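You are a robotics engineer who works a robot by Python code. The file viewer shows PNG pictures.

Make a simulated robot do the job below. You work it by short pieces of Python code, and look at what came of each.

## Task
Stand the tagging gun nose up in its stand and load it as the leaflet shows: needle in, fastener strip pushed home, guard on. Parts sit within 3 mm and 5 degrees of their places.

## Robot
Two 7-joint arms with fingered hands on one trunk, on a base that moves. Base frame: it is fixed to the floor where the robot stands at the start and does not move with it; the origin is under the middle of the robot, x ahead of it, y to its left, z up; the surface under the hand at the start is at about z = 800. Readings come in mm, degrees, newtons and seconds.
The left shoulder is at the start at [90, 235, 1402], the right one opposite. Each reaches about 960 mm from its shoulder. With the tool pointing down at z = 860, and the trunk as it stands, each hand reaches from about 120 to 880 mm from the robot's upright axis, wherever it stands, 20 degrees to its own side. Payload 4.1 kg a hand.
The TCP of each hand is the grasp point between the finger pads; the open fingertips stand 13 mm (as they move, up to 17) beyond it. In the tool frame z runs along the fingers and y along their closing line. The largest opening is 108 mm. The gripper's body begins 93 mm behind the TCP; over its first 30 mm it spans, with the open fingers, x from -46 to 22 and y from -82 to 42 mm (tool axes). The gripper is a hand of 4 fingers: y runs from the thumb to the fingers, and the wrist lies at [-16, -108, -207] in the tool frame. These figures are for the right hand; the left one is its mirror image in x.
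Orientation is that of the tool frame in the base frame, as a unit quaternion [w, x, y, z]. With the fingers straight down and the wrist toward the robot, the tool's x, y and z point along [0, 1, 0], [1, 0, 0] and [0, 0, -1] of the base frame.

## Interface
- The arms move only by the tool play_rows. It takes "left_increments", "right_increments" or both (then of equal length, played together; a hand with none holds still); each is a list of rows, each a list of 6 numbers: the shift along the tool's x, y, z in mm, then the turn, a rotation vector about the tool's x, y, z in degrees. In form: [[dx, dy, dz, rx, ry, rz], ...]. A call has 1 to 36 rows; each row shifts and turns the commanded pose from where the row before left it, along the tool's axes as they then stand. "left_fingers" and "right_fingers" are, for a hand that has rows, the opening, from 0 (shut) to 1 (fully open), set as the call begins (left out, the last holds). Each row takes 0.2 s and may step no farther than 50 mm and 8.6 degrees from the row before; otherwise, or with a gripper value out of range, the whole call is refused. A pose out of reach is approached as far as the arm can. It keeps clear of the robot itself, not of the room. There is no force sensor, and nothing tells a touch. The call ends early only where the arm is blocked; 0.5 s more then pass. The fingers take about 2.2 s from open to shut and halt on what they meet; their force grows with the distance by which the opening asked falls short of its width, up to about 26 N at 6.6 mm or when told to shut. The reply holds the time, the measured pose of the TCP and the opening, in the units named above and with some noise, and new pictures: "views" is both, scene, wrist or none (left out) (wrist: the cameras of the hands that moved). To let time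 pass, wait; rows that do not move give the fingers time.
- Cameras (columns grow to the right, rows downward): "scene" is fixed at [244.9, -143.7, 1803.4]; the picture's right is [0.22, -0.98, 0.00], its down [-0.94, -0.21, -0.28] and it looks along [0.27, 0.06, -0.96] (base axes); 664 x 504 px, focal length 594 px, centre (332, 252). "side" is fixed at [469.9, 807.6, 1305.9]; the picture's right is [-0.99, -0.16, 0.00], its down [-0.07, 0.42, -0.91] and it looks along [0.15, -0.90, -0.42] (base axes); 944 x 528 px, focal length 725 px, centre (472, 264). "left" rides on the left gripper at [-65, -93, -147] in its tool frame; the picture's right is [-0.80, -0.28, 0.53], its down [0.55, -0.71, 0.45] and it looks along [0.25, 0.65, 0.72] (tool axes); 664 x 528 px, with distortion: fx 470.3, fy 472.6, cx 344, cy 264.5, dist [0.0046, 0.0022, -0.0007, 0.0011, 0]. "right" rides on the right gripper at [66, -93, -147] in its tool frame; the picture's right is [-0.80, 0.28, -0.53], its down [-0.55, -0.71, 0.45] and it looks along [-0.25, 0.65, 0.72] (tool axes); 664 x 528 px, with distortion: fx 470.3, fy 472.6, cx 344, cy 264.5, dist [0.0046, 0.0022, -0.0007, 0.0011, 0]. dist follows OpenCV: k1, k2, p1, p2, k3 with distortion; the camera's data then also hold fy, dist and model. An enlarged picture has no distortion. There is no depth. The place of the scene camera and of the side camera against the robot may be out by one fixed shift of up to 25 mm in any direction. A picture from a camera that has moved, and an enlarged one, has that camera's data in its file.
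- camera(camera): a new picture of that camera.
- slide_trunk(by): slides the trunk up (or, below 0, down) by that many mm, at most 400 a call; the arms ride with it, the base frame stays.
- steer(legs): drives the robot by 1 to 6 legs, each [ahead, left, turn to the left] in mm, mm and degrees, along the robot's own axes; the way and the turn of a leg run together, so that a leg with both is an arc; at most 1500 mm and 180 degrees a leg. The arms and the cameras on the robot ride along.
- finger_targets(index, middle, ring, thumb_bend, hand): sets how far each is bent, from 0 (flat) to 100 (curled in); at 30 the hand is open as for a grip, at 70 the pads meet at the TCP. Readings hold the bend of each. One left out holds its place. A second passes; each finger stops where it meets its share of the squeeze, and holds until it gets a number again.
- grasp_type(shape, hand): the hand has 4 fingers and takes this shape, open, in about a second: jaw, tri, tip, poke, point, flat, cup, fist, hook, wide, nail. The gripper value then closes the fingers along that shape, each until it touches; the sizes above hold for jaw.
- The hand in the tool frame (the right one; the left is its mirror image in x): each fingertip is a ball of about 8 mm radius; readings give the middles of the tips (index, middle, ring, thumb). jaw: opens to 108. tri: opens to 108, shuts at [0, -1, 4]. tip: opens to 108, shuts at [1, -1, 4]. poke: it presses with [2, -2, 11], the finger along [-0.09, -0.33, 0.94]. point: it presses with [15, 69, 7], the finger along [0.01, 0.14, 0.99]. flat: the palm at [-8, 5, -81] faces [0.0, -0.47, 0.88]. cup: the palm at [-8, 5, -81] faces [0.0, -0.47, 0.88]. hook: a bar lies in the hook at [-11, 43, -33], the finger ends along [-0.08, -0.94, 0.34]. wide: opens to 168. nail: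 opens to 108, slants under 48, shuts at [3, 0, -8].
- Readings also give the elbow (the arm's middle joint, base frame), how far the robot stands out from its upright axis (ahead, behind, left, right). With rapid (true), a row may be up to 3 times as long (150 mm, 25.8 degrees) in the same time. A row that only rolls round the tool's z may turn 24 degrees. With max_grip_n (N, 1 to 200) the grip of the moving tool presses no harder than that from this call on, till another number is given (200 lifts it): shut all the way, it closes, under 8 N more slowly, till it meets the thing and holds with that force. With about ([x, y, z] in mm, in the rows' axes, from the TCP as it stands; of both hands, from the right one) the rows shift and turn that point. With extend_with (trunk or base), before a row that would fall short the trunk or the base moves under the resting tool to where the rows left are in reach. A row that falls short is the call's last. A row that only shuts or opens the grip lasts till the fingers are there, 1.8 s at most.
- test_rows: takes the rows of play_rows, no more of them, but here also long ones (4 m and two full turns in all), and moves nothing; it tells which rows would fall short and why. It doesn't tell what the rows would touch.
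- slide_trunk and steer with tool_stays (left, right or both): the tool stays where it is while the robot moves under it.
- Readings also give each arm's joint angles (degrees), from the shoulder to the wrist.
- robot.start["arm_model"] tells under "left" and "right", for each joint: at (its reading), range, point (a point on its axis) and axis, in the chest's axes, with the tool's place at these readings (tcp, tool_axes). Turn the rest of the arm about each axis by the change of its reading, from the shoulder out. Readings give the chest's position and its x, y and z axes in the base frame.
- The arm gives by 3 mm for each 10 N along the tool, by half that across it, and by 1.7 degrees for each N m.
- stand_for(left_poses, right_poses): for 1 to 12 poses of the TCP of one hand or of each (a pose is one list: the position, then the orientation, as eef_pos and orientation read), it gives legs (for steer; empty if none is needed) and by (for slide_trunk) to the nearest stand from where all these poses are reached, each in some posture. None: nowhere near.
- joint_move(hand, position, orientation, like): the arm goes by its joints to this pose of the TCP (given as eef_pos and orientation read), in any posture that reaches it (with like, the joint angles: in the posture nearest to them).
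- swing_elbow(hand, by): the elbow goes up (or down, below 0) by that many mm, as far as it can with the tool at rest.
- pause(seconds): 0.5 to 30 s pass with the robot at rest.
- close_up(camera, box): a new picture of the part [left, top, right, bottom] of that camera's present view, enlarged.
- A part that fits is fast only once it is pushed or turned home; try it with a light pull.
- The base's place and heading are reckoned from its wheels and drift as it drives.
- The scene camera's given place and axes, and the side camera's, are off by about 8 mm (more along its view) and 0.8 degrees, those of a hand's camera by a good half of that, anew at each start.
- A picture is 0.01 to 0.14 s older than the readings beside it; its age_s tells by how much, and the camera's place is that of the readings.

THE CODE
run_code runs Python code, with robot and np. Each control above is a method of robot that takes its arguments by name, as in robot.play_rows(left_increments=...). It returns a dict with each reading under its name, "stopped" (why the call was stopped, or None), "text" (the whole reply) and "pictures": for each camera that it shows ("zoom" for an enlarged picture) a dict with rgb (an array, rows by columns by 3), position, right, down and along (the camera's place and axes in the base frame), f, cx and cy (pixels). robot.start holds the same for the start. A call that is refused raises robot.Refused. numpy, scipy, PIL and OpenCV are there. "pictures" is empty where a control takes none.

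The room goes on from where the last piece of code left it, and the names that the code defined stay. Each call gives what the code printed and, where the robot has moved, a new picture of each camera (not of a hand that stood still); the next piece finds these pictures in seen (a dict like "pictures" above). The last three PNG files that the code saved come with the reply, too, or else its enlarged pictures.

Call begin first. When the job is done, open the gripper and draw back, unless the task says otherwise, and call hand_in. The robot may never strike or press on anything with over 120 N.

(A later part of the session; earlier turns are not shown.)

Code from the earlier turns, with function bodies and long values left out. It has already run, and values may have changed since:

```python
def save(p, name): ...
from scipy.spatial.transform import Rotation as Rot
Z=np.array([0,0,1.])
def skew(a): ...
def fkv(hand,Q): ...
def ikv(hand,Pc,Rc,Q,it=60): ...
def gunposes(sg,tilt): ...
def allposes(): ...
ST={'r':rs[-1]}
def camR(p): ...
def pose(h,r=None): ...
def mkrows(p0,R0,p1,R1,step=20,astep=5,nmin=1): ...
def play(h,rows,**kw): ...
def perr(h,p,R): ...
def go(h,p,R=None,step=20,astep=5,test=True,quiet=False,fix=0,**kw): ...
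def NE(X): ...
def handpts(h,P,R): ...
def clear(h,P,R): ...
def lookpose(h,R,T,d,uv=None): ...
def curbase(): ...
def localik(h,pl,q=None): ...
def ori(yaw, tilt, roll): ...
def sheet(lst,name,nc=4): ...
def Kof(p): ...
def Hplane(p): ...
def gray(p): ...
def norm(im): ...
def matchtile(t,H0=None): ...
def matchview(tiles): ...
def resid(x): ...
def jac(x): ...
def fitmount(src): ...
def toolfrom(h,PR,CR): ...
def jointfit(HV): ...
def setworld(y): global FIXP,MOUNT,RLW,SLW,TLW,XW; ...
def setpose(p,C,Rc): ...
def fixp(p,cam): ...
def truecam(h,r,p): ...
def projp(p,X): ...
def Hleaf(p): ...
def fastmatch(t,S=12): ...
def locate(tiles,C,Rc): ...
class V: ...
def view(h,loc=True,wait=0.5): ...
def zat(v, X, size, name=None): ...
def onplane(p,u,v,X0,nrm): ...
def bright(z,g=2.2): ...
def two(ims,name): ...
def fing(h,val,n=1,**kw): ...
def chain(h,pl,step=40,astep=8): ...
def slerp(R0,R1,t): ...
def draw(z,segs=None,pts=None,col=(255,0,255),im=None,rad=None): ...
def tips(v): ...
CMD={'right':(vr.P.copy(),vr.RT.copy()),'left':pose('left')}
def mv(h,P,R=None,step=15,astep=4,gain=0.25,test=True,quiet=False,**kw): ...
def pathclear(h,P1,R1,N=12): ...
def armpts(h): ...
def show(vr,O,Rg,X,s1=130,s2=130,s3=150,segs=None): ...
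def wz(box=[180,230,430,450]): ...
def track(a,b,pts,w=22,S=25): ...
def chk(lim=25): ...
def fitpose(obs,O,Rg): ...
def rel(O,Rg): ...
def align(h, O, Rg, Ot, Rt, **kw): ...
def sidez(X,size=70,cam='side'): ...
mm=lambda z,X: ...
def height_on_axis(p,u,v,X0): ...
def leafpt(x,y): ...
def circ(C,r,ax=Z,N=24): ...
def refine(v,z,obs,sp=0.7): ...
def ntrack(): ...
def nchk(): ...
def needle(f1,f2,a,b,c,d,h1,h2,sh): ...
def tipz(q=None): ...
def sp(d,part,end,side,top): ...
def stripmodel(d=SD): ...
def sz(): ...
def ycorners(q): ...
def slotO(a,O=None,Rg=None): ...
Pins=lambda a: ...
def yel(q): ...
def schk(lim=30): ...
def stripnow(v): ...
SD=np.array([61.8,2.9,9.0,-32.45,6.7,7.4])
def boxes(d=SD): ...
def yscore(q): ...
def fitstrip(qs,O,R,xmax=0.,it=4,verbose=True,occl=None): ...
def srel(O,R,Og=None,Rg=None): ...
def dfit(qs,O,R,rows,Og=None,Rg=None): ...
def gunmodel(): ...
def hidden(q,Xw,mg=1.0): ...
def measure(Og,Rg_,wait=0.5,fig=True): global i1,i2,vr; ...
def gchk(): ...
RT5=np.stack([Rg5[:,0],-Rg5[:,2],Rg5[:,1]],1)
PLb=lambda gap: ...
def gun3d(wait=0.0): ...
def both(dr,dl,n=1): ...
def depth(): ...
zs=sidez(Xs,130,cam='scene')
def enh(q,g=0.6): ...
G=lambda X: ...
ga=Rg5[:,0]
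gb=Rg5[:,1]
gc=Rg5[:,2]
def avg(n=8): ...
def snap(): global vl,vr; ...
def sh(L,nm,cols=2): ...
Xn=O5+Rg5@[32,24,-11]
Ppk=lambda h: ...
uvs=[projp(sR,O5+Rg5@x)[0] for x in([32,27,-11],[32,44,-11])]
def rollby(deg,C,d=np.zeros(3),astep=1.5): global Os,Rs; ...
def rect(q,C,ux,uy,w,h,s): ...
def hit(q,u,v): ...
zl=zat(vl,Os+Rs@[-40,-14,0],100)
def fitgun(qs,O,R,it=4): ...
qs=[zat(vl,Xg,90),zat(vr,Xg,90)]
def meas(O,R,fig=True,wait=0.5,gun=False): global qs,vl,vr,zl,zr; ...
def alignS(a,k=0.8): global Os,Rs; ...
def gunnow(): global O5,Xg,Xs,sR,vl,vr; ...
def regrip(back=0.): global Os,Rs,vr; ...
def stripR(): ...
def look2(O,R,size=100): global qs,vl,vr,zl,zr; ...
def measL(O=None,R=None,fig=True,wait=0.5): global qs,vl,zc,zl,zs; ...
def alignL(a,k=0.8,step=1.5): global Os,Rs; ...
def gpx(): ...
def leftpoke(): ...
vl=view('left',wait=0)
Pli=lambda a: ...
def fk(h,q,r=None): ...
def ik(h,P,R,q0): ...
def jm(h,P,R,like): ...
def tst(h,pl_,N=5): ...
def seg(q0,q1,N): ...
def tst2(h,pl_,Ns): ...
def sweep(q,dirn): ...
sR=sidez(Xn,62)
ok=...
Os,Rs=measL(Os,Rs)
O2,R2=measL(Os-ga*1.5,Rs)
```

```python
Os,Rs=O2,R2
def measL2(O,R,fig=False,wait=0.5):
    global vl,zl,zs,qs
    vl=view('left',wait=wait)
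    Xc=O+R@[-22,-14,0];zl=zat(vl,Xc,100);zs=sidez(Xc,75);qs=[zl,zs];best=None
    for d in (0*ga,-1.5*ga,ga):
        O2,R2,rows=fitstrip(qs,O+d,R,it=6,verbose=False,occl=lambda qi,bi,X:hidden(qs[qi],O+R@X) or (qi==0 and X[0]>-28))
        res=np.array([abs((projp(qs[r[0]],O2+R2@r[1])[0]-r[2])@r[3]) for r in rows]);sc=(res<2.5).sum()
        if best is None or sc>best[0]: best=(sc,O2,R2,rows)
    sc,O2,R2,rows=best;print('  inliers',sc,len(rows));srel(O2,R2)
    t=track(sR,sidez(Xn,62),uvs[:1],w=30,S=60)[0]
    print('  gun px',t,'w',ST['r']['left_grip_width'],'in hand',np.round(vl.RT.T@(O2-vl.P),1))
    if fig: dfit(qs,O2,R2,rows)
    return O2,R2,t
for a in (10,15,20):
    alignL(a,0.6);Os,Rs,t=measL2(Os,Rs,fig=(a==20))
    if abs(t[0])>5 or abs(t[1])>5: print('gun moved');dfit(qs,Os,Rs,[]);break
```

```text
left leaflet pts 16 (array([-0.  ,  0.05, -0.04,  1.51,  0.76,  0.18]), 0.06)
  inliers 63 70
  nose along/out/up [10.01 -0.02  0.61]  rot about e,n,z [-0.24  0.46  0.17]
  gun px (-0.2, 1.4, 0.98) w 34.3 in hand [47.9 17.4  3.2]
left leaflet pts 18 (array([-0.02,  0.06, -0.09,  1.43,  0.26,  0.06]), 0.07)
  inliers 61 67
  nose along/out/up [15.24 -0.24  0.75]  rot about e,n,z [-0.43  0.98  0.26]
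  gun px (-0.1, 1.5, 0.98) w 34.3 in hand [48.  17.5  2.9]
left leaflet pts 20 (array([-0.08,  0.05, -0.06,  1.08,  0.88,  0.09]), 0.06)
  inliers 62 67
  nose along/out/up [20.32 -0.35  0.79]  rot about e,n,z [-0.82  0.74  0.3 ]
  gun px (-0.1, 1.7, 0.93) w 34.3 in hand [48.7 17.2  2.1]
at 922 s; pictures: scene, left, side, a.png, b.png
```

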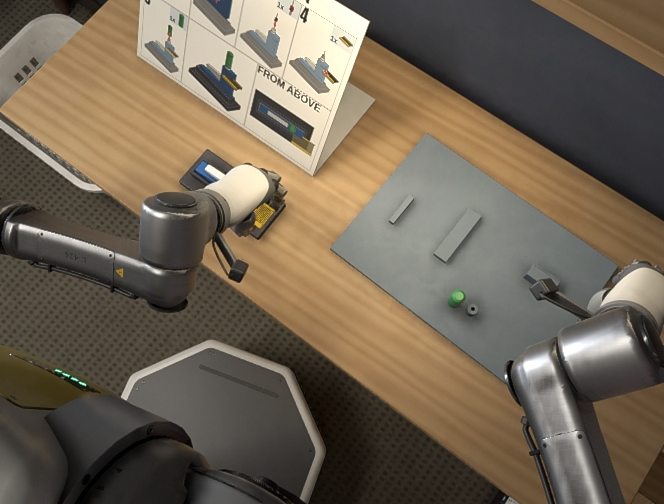

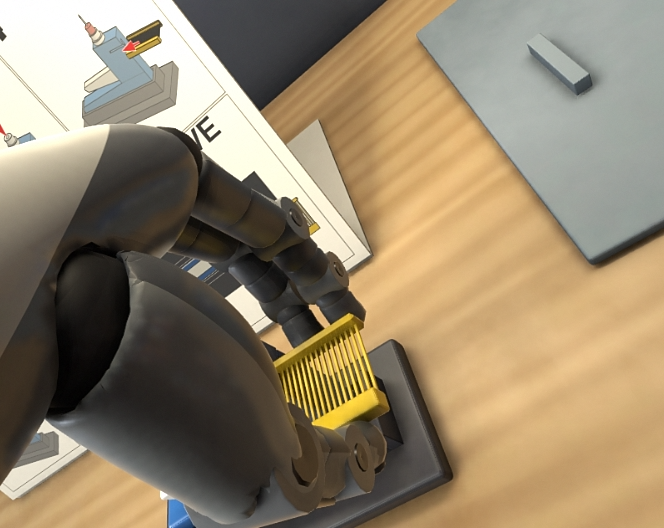

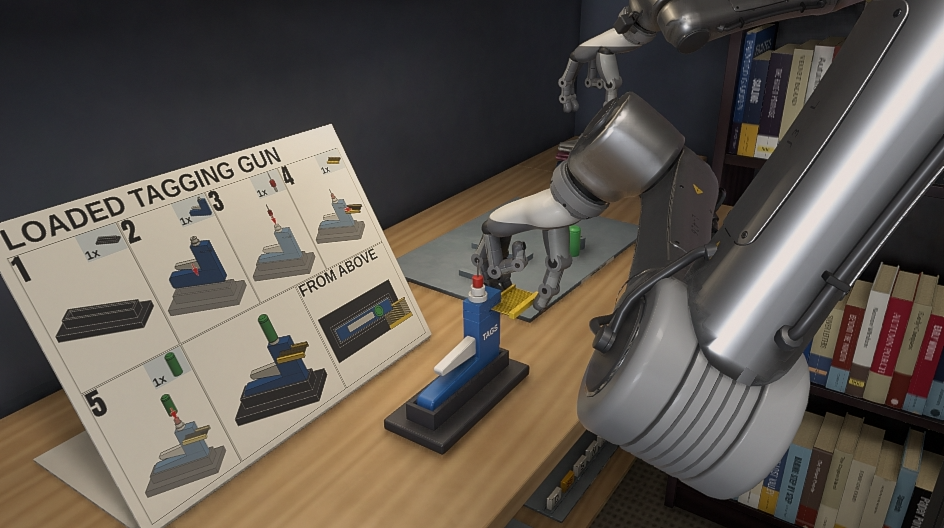

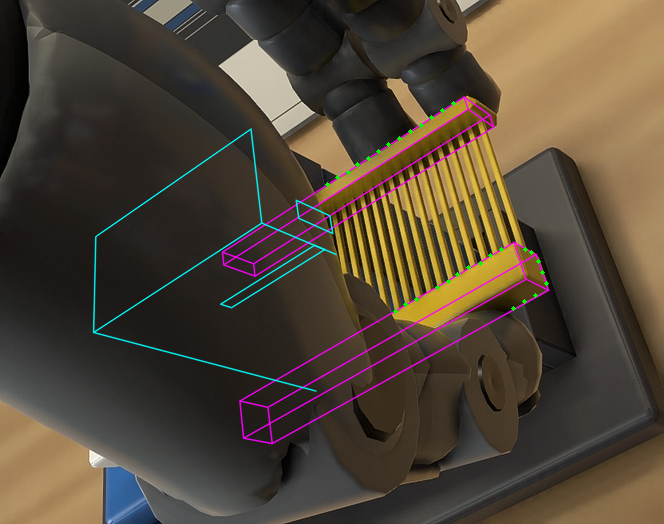

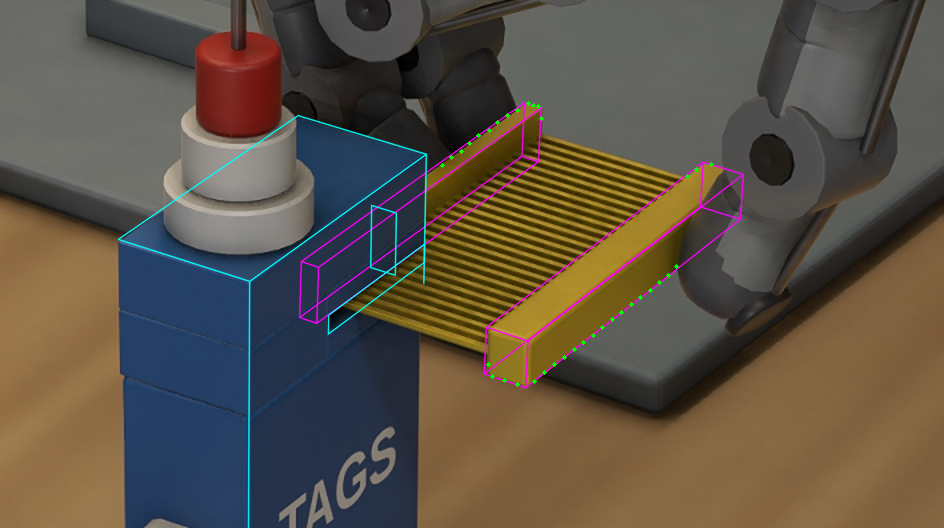

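```python
a=robot.close_up(camera='side',box=[235,140,395,290])['pictures']['zoom'];save(a,'a.png')
b=robot.close_up(camera='side',box=[215,300,375,430])['pictures']['zoom'];save(b,'b.png')
c=robot.close_up(camera='left',box=[60,0,200,130])['pictures']['zoom'];save(c,'c.png')
print(SD)
```

```text
[ 61.8    2.9    9.   -32.45   6.7    7.4 ]
at 922 s; pictures: a.png, b.png, c.png
```

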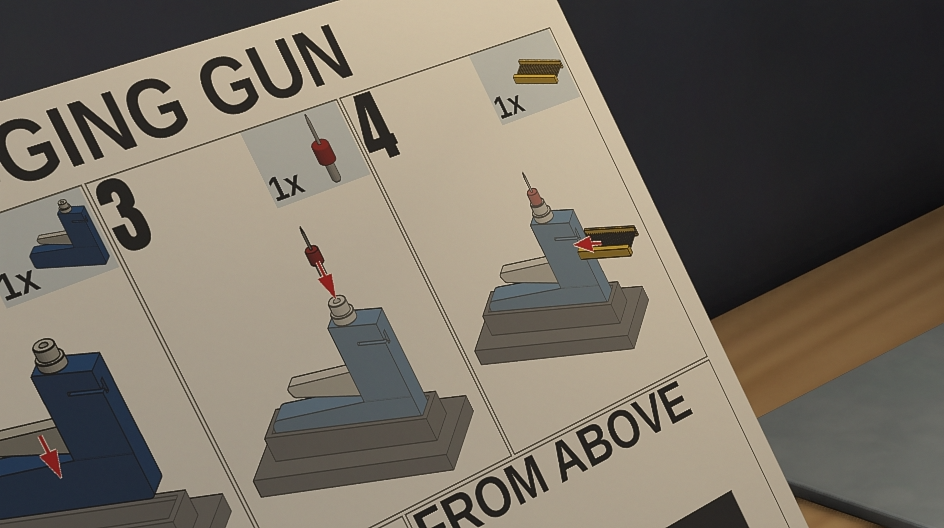

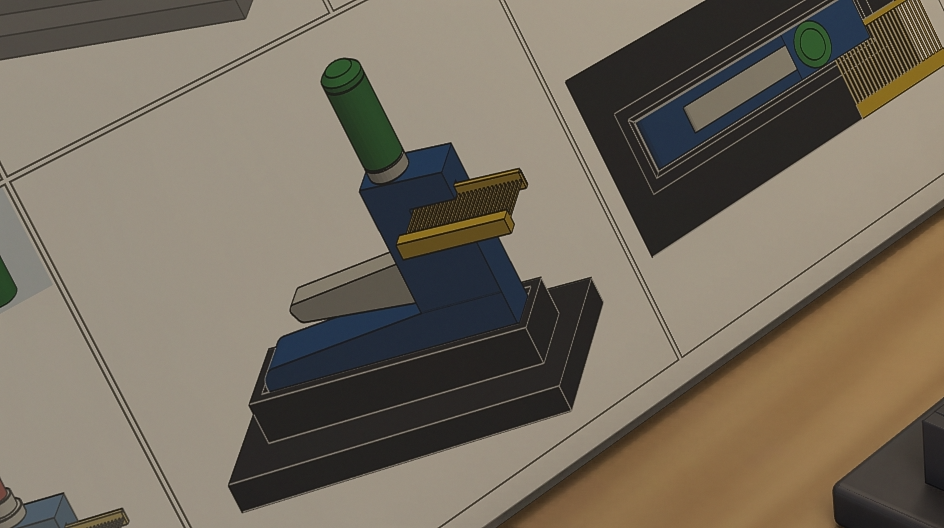

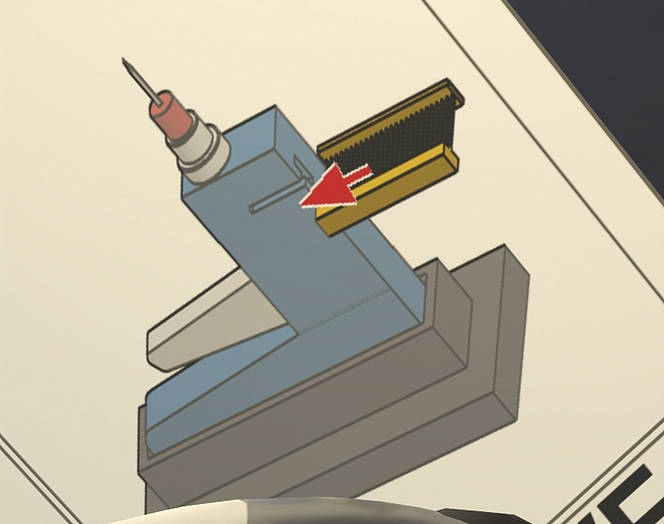

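```python
for i in range(3):
    both(0*ga,ga*1.4,1);Os=Os+ga*1.4;Os,Rs,t=measL2(Os,Rs,fig=(i==2))
    if abs(t[0])>6 or abs(t[1])>6: print('gun moved');dfit(qs,Os,Rs,[]);break
```

```text
left leaflet pts 20 (array([-0.04,  0.09, -0.07,  0.5 , -0.27, -0.11]), 0.07)
  inliers 58 64
  nose along/out/up [21.32 -0.09  0.72]  rot about e,n,z [-0.63  0.59  0.13]
  gun px (-0.1, 1.7, 0.89) w 34.3 in hand [48.1 17.7  2.7]
left leaflet pts 20 (array([-0.03,  0.09, -0.09,  0.69,  0.18, -0.13]), 0.07)
  inliers 59 65
  nose along/out/up [22.4  -0.27  0.68]  rot about e,n,z [-0.84  0.55  0.53]
  gun px (-0.1, 1.7, 0.81) w 34.1 in hand [48.3 17.5  2.7]
left leaflet pts 21 (array([-0.03,  0.  , -0.02,  0.72,  0.98,  0.34]), 0.05)
  inliers 58 65
  nose along/out/up [24.19 -0.7   0.88]  rot about e,n,z [-0.87  0.56  0.41]
  gun px (1.9, 2.3, 0.75) w 34.1 in hand [48.2 17.5  2.6]
at 925 s; pictures: scene, left, side, a.png, b.png
```

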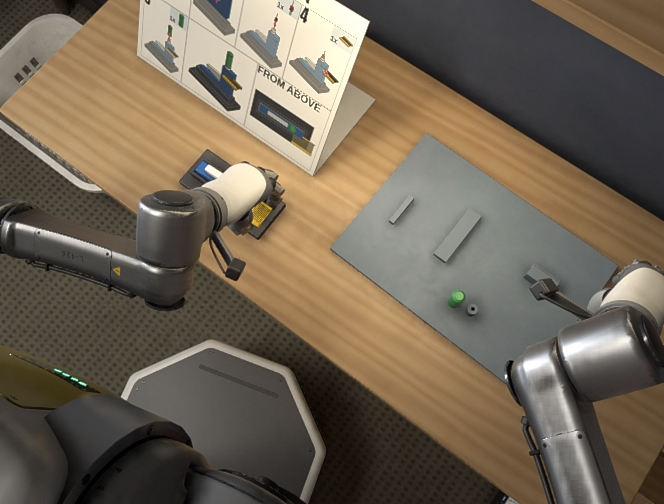

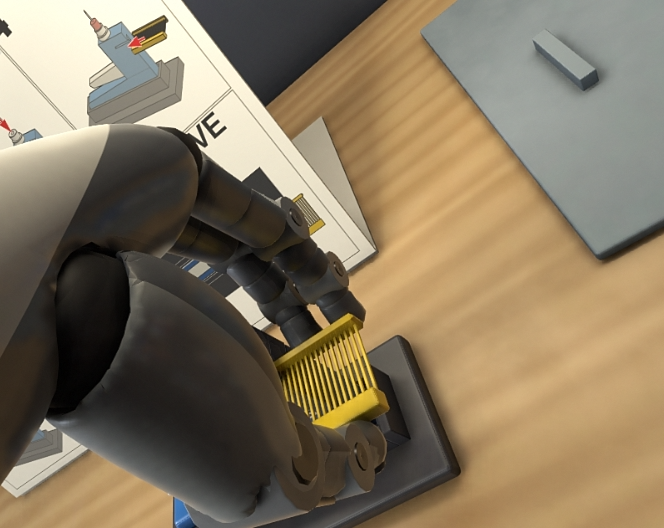

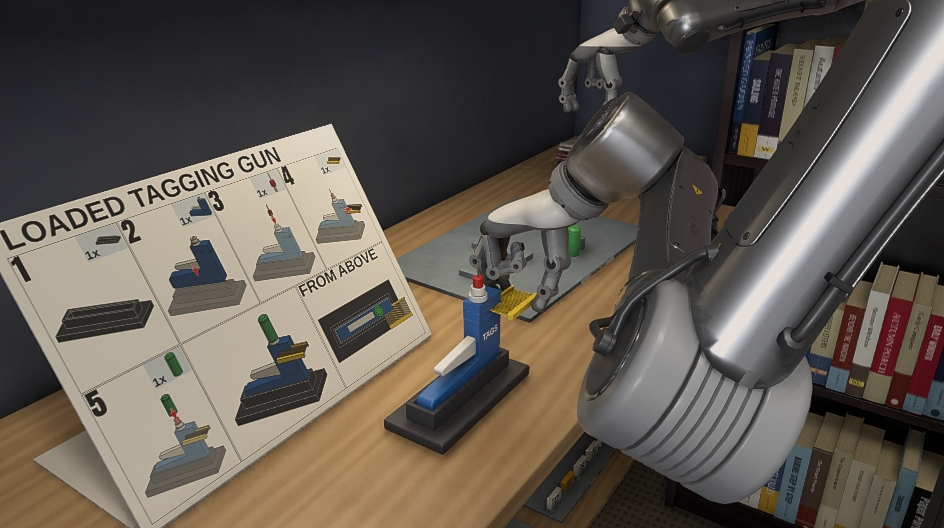

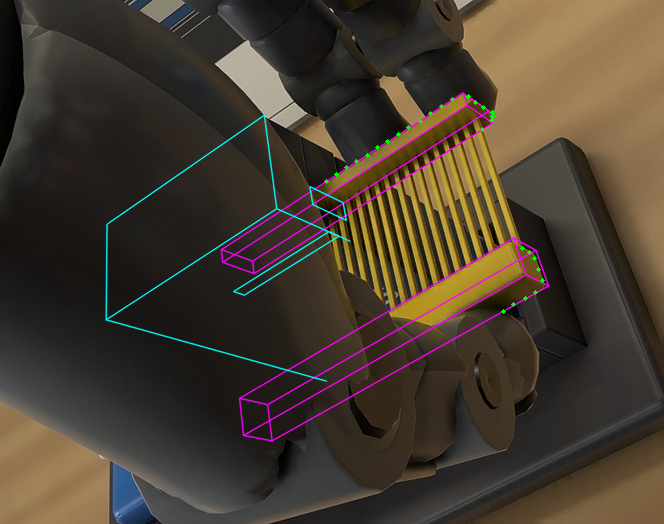

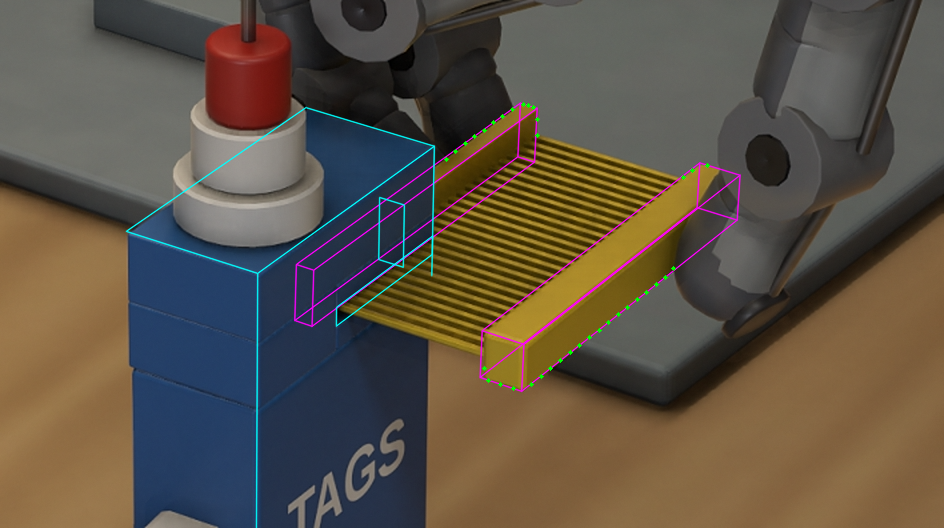

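```python
for i in range(2):
    both(0*ga,ga*1.1,1);Os=Os+ga*0.8;Os,Rs,t=measL2(Os,Rs,fig=(i==1))
print(ST['r']['left_bend'])
```

```text
left leaflet pts 20 (array([-0.07,  0.03, -0.09,  1.29,  0.11,  0.2 ]), 0.04)
  inliers 59 66
  nose along/out/up [24.78 -0.58  0.81]  rot about e,n,z [-0.78  0.28  0.27]
  gun px (0.2, 2.3, 0.74) w 34.1 in hand [48.1 17.6  2.8]
left leaflet pts 21 (array([-0.05,  0.02, -0.03,  0.5 ,  0.3 ,  0.43]), 0.06)
  inliers 57 63
  nose along/out/up [25.33 -0.54  1.61]  rot about e,n,z [-1.03  0.91  0.2 ]
  gun px (-3.4, 0.1, 0.73) w 34.1 in hand [48.  17.8  2.5]
[58.0, 58.0, 100.0, 57.0]
at 927 s; pictures: scene, side, a.png, b.png
```

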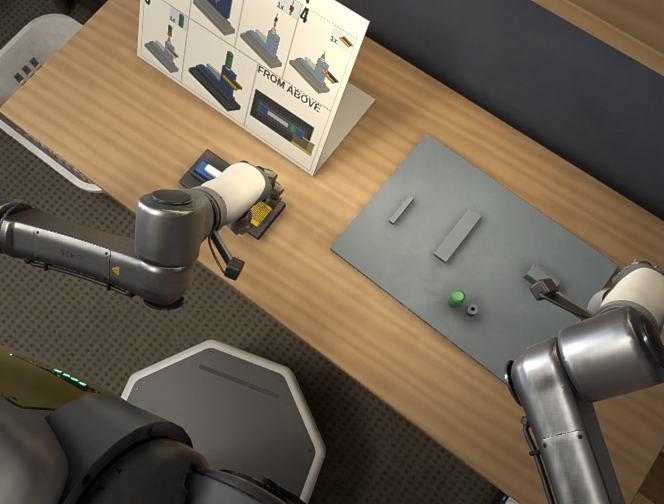

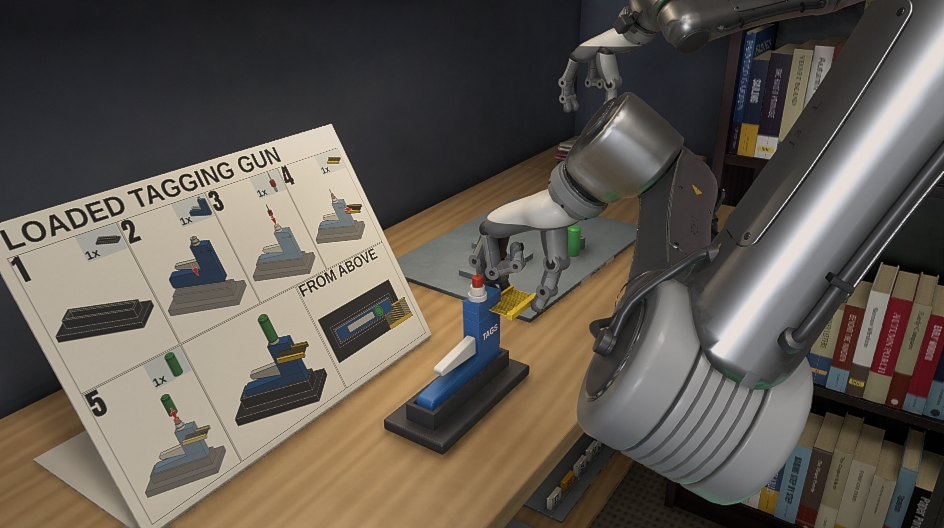

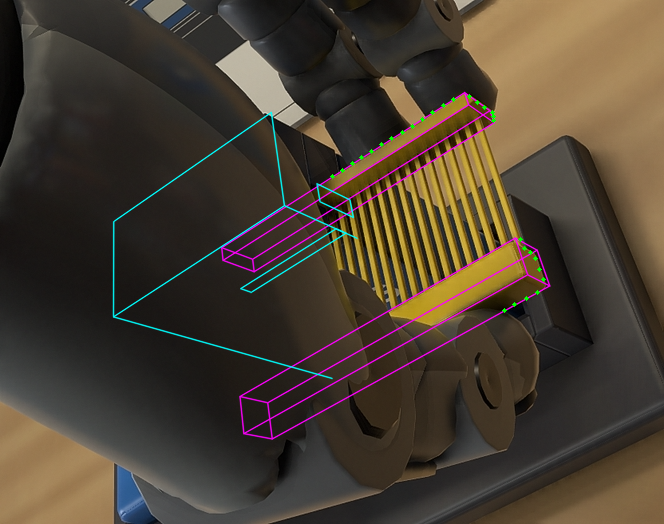

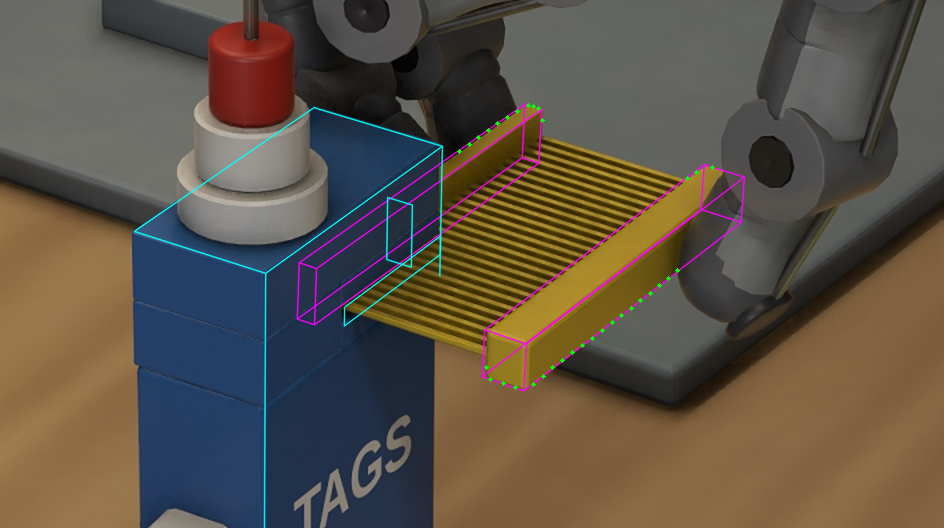

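```python
both(0*ga,-ga*0.7-gb*1.2+gc*0.3,2);Os=Os-ga*0.5-gb*1.0;Os,Rs,t=measL2(Os,Rs)
both(0*ga,-gb*0.7,1);Os=Os-gb*0.3;Os,Rs,t=measL2(Os,Rs,fig=True)
print(gb,gc)
```

```text
left leaflet pts 21 (array([-0.01,  0.05, -0.06,  0.36,  0.88,  0.56]), 0.05)
  inliers 57 63
  nose along/out/up [24.73 -0.84  0.32]  rot about e,n,z [-0.98  1.88  0.29]
  gun px (2.2, 2.9, 0.69) w 34.1 in hand [48.1 17.7  1.6]
left leaflet pts 21 (array([-0.01,  0.05, -0.06,  0.34,  0.87,  0.53]), 0.05)
  inliers 58 64
  nose along/out/up [24.76 -0.88  0.29]  rot about e,n,z [-1.    1.82  0.33]
  gun px (2.5, 3.0, 0.68) w 34.1 in hand [48.1 17.7  1.6]
[-0.01  0.    1.  ] [-0.91  0.41 -0.  ]
at 929 s; pictures: scene, side, a.png, b.png
```

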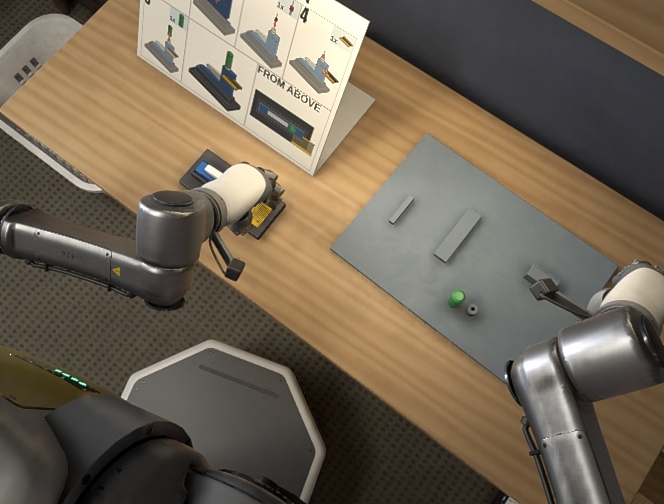

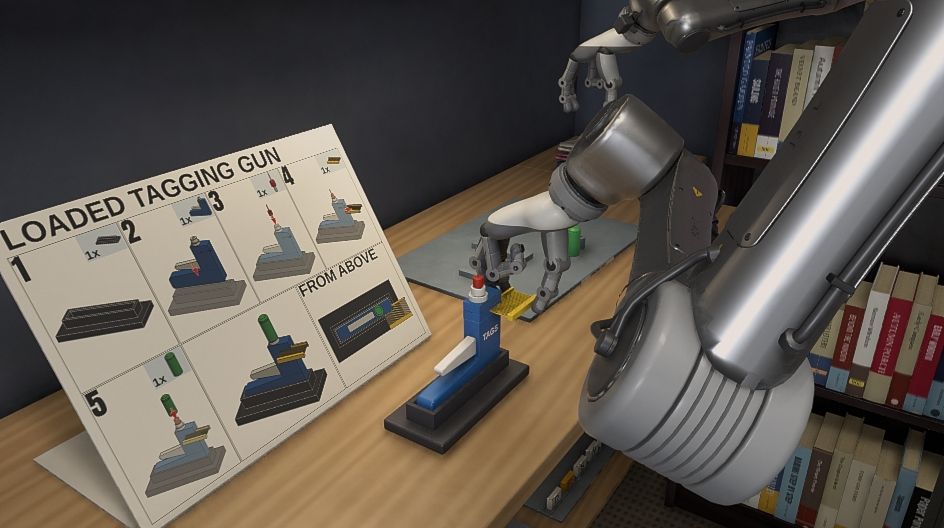

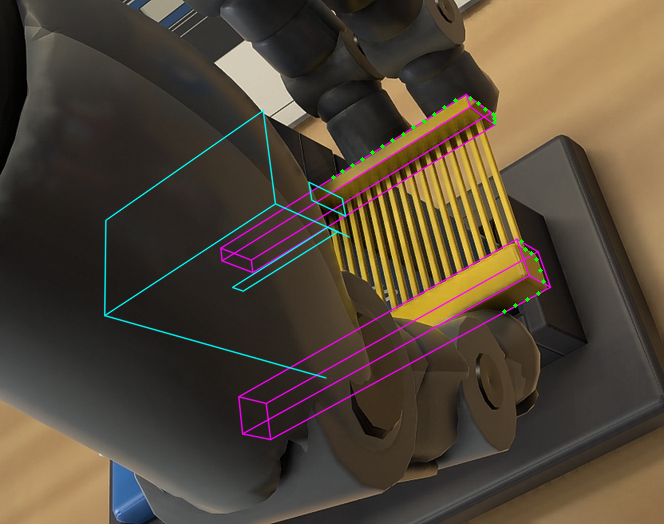

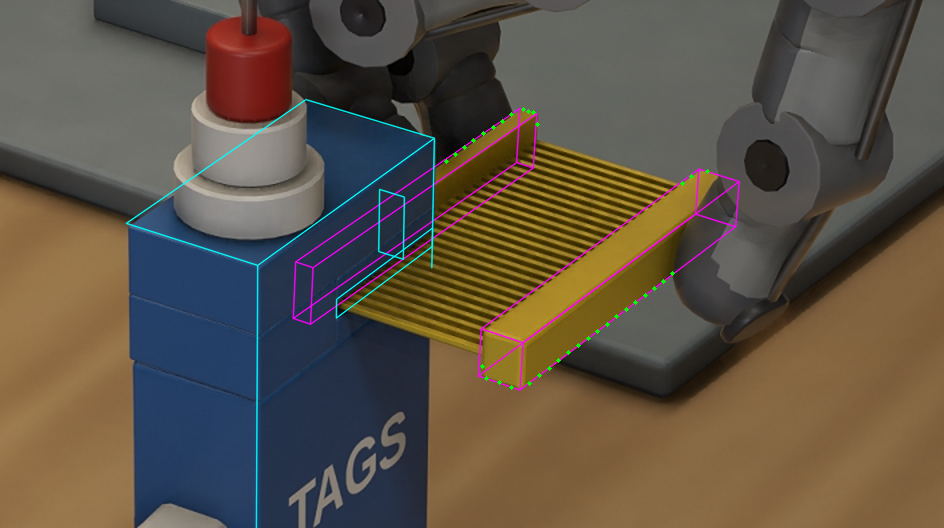

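```python
r=robot.finger_targets(thumb_bend=50,hand='left');ST['r']=r;print(r['left_bend'],r['left_fingertips'])
Os,Rs,t=measL2(Os,Rs,fig=True)
```

```text
[58.0, 58.0, 100.0, 53.0] [[-10.4, 23.8, 3.5], [9.5, 24.6, 3.9], [26.9, -5.2, -71.3], [2.8, -34.5, 3.3]]
left leaflet pts 21 (array([-0.02,  0.05, -0.05,  0.38,  0.89,  0.52]), 0.04)
  inliers 89 91
  nose along/out/up [24.58  1.14 -0.77]  rot about e,n,z [-0.06  1.12 -3.91]
  gun px (5.4, 3.5, 0.64) w 44.0 in hand [47.8 19.7  2.7]
at 931 s; pictures: scene, left, side, a.png, b.png
```

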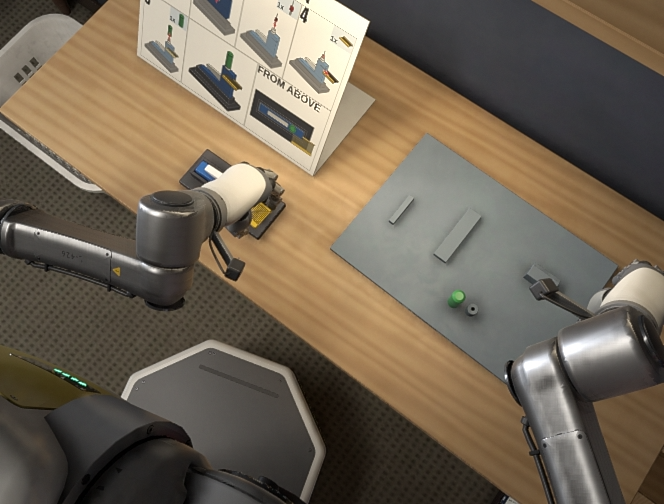

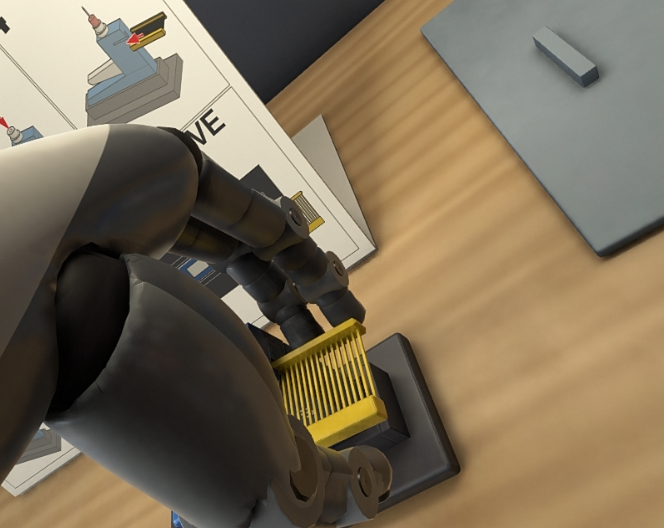

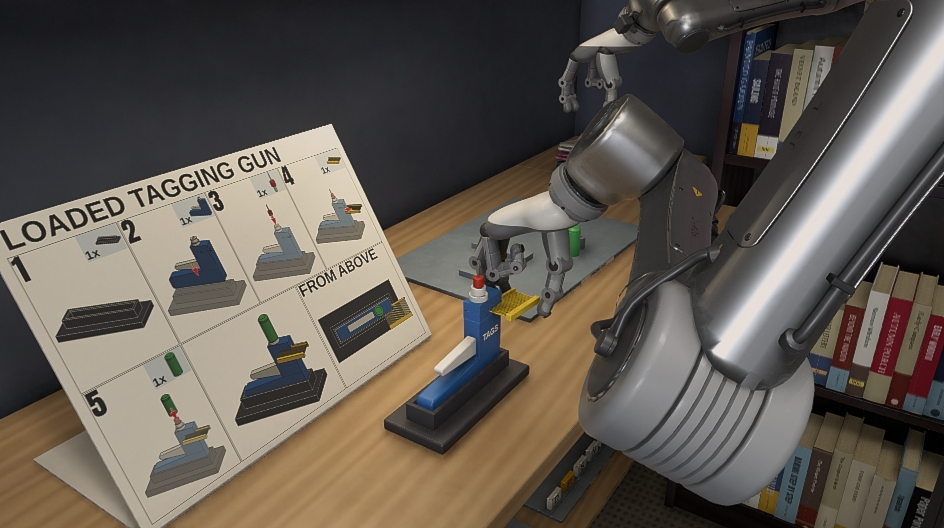

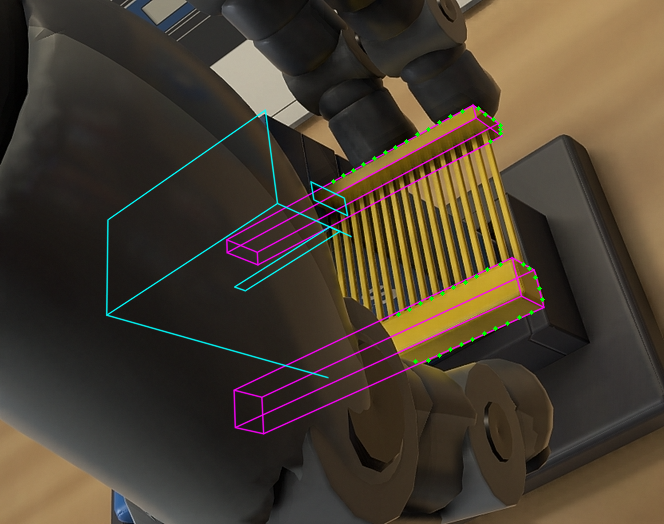

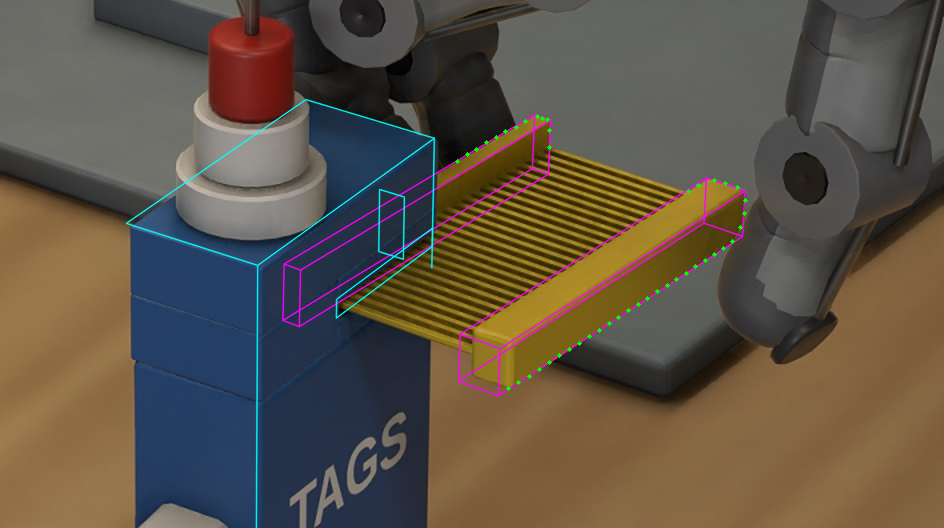

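```python
def measL3(O,R,fig=False,wait=0.5,occ=True):
    global vl,zl,zs,qs
    vl=view('left',wait=wait)
    Xc=slotO(24.5)+RT5@[-22,-14,0];zl=zat(vl,Xc,100);zs=sidez(Xc,75);qs=[zl,zs];best=None
    st=[(O,R)]+[(slotO(a)+RT5@[0,-0.3,0.4],Rot.from_rotvec(np.radians(ro)*ga).as_matrix()@RT5) for a in(24.,) for ro in (0,-4,-8)]
    for O1,R1 in st:
        O2,R2,rows=fitstrip(qs,O1,R1,it=6,verbose=False,occl=lambda qi,bi,X:hidden(qs[qi],O1+R1@X) or (occ and qi==0 and X[0]>-28))
        res=np.array([abs((projp(qs[r[0]],O2+R2@r[1])[0]-r[2])@r[3]) for r in rows]);sc=(res<2).sum()+10*sum(r[0]==1 and r[1][0]>-0.01 and e_<2 for r,e_ in zip(rows,res))
        if best is None or sc>best[0]: best=(sc,O2,R2,rows)
    sc,O2,R2,rows=best;print('  score',sc,len(rows),end='');srel(O2,R2)
    t=track(sR,sidez(Xn,62),uvs[:1],w=30,S=60)[0];print('  gun px',t)
    if fig: dfit(qs,O2,R2,rows)
    return O2,R2,t
Os,Rs,t=measL3(Os,Rs,wait=0)
SEQ=[zs]
for i in range(5):
    both(0*ga,-gc*0.6,1);Os,Rs,t=measL3(Os,Rs,fig=(i==4));SEQ.append(zs)
```

```text
left leaflet pts 21 (array([-0.02,  0.05, -0.05,  0.37,  0.88,  0.53]), 0.04)
  score 114 86  nose along/out/up [25.33 -0.38  0.9 ]  rot about e,n,z [-0.35  2.52 -2.44]
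  gun px (5.4, 3.5, 0.64)
left leaflet pts 21 (array([ 0.05,  0.11, -0.04,  0.83,  1.45,  0.17]), 0.06)
  score 113 86  nose along/out/up [25.3   0.11  0.87]  rot about e,n,z [-0.24  2.44 -2.43]
  gun px (0.7, 2.6, 0.64)
left leaflet pts 21 (array([-0.  ,  0.08, -0.08,  0.45,  0.75,  0.43]), 0.06)
  score 104 83  nose along/out/up [24.71  0.32  0.75]  rot about e,n,z [-2.46  2.47 -1.75]
  gun px (0.7, 2.5, 0.62)
left leaflet pts 21 (array([-0.02,  0.04, -0.05,  0.11,  0.73,  0.67]), 0.05)
  score 106 83  nose along/out/up [24.75  0.03  0.84]  rot about e,n,z [-5.13  1.72 -0.81]
  gun px (0.7, 2.6, 0.58)
left leaflet pts 21 (array([-0.  ,  0.06, -0.09,  0.45,  0.46,  0.56]), 0.05)
  score 105 84  nose along/out/up [24.82 -0.11  0.78]  rot about e,n,z [-6.64  1.19 -0.27]
  gun px (0.7, 2.8, 0.56)
left leaflet pts 20 (array([ 0.01,  0.05, -0.08,  0.89,  0.47, -0.06]), 0.03)
  score 102 81  nose along/out/up [24.94 -0.2   0.79]  rot about e,n,z [-7.9   0.79  0.14]
  gun px (51.7, 31.3, 0.54)
at 935 s; pictures: scene, left, side, a.png, b.png
```

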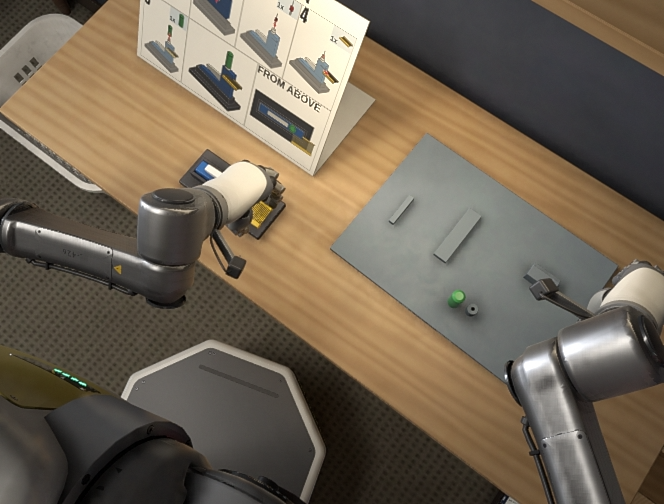

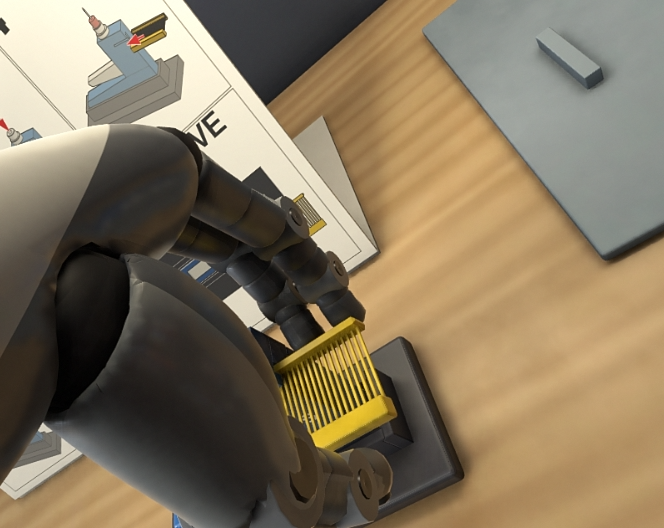

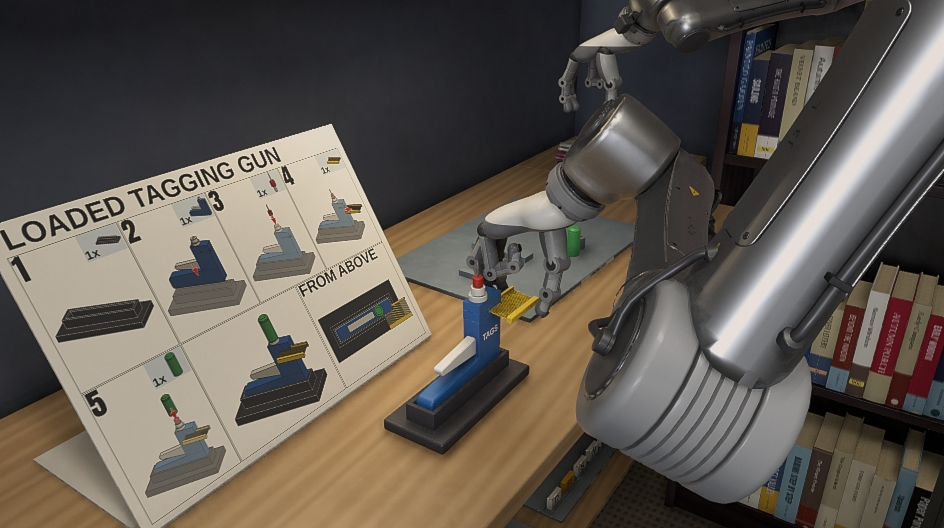

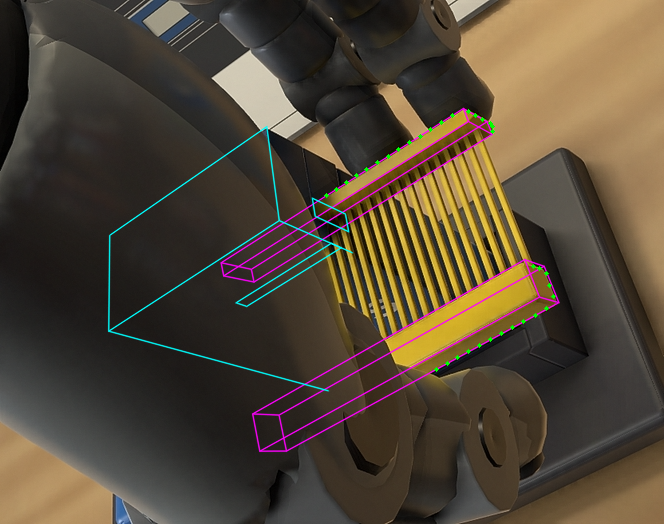

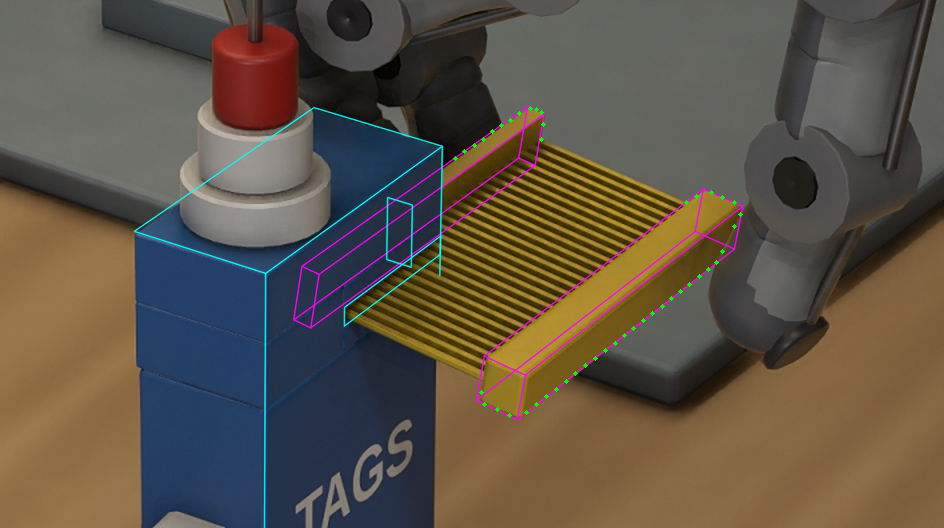

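```python
import linecache
print(mv.__code__.co_filename, measL3.__code__.co_filename)
ks=[k for k in linecache.cache if k[:4]==mv.__code__.co_filename[:4]]
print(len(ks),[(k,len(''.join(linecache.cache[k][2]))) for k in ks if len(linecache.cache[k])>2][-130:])
```

```text
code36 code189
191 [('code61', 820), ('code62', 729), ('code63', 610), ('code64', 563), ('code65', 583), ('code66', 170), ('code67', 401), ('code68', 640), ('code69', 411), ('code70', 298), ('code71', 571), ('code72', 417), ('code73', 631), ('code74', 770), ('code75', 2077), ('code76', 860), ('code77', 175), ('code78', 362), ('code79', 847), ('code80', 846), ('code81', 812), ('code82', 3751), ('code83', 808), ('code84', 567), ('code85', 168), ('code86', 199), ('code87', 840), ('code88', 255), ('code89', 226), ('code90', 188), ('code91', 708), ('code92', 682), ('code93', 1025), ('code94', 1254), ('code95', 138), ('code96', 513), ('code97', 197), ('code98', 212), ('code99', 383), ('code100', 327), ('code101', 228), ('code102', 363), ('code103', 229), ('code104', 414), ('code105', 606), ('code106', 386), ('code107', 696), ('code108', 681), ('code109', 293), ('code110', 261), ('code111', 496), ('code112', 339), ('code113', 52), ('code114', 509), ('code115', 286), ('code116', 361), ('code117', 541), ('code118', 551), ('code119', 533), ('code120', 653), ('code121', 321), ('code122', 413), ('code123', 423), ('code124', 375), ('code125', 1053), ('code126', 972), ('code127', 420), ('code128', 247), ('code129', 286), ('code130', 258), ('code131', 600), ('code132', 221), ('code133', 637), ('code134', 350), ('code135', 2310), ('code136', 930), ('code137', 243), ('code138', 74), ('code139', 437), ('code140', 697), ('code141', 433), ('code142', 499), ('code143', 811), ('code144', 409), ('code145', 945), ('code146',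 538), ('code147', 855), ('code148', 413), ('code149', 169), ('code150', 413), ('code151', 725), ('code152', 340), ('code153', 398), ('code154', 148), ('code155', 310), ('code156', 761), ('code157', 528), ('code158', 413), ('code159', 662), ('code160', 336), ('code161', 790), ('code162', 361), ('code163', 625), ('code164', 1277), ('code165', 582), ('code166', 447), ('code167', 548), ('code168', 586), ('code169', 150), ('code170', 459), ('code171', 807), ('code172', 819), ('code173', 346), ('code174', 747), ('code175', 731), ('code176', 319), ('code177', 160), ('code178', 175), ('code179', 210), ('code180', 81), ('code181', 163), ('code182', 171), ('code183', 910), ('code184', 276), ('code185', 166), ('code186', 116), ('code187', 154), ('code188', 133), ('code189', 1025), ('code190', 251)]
at 935 s; pictures: none, as the robot has not moved
```

```python
r=robot.finger_targets(index=53,middle=53,hand='left');ST['r']=r;print(r['left_fingertips'])
P,R=CMD['left']
mv('left',P-ga*20,gain=0,step=5);mv('left',P-ga*45+Z*40,gain=0,step=10)
Os,Rs,t=measL3(Os,Rs,fig=True,occ=False)
```

```text
[[-7.7, 29.6, 4.6], [10.5, 29.7, 5.1], [26.9, -5.2, -71.3], [2.7, -35.3, 3.9]]
left at [528.2  31.7 900.3] err [ 1.48 -0.37  2.12] [ 0.11 -0.17  0.44] q [24, 15, -78, 110, -12, -87, 72] w 51.4
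left at [517.1   8.3 939.8] err [ 0.68 -0.99  1.67] [ 0.11 -0.17  0.44] q [26, 11, -77, 113, -11, -94, 70] w 51.4
left leaflet pts 9 (array([ 0.04, -0.01, -0.03,  0.66,  0.64,  0.27]), 0.04)
  score 90 61  nose along/out/up [24.78 -0.21  0.6 ]  rot about e,n,z [-7.64  0.81  0.15]
  gun px (0.5, 1.9, 0.97)
at 940 s; pictures: scene, left, side, a.png, b.png
```

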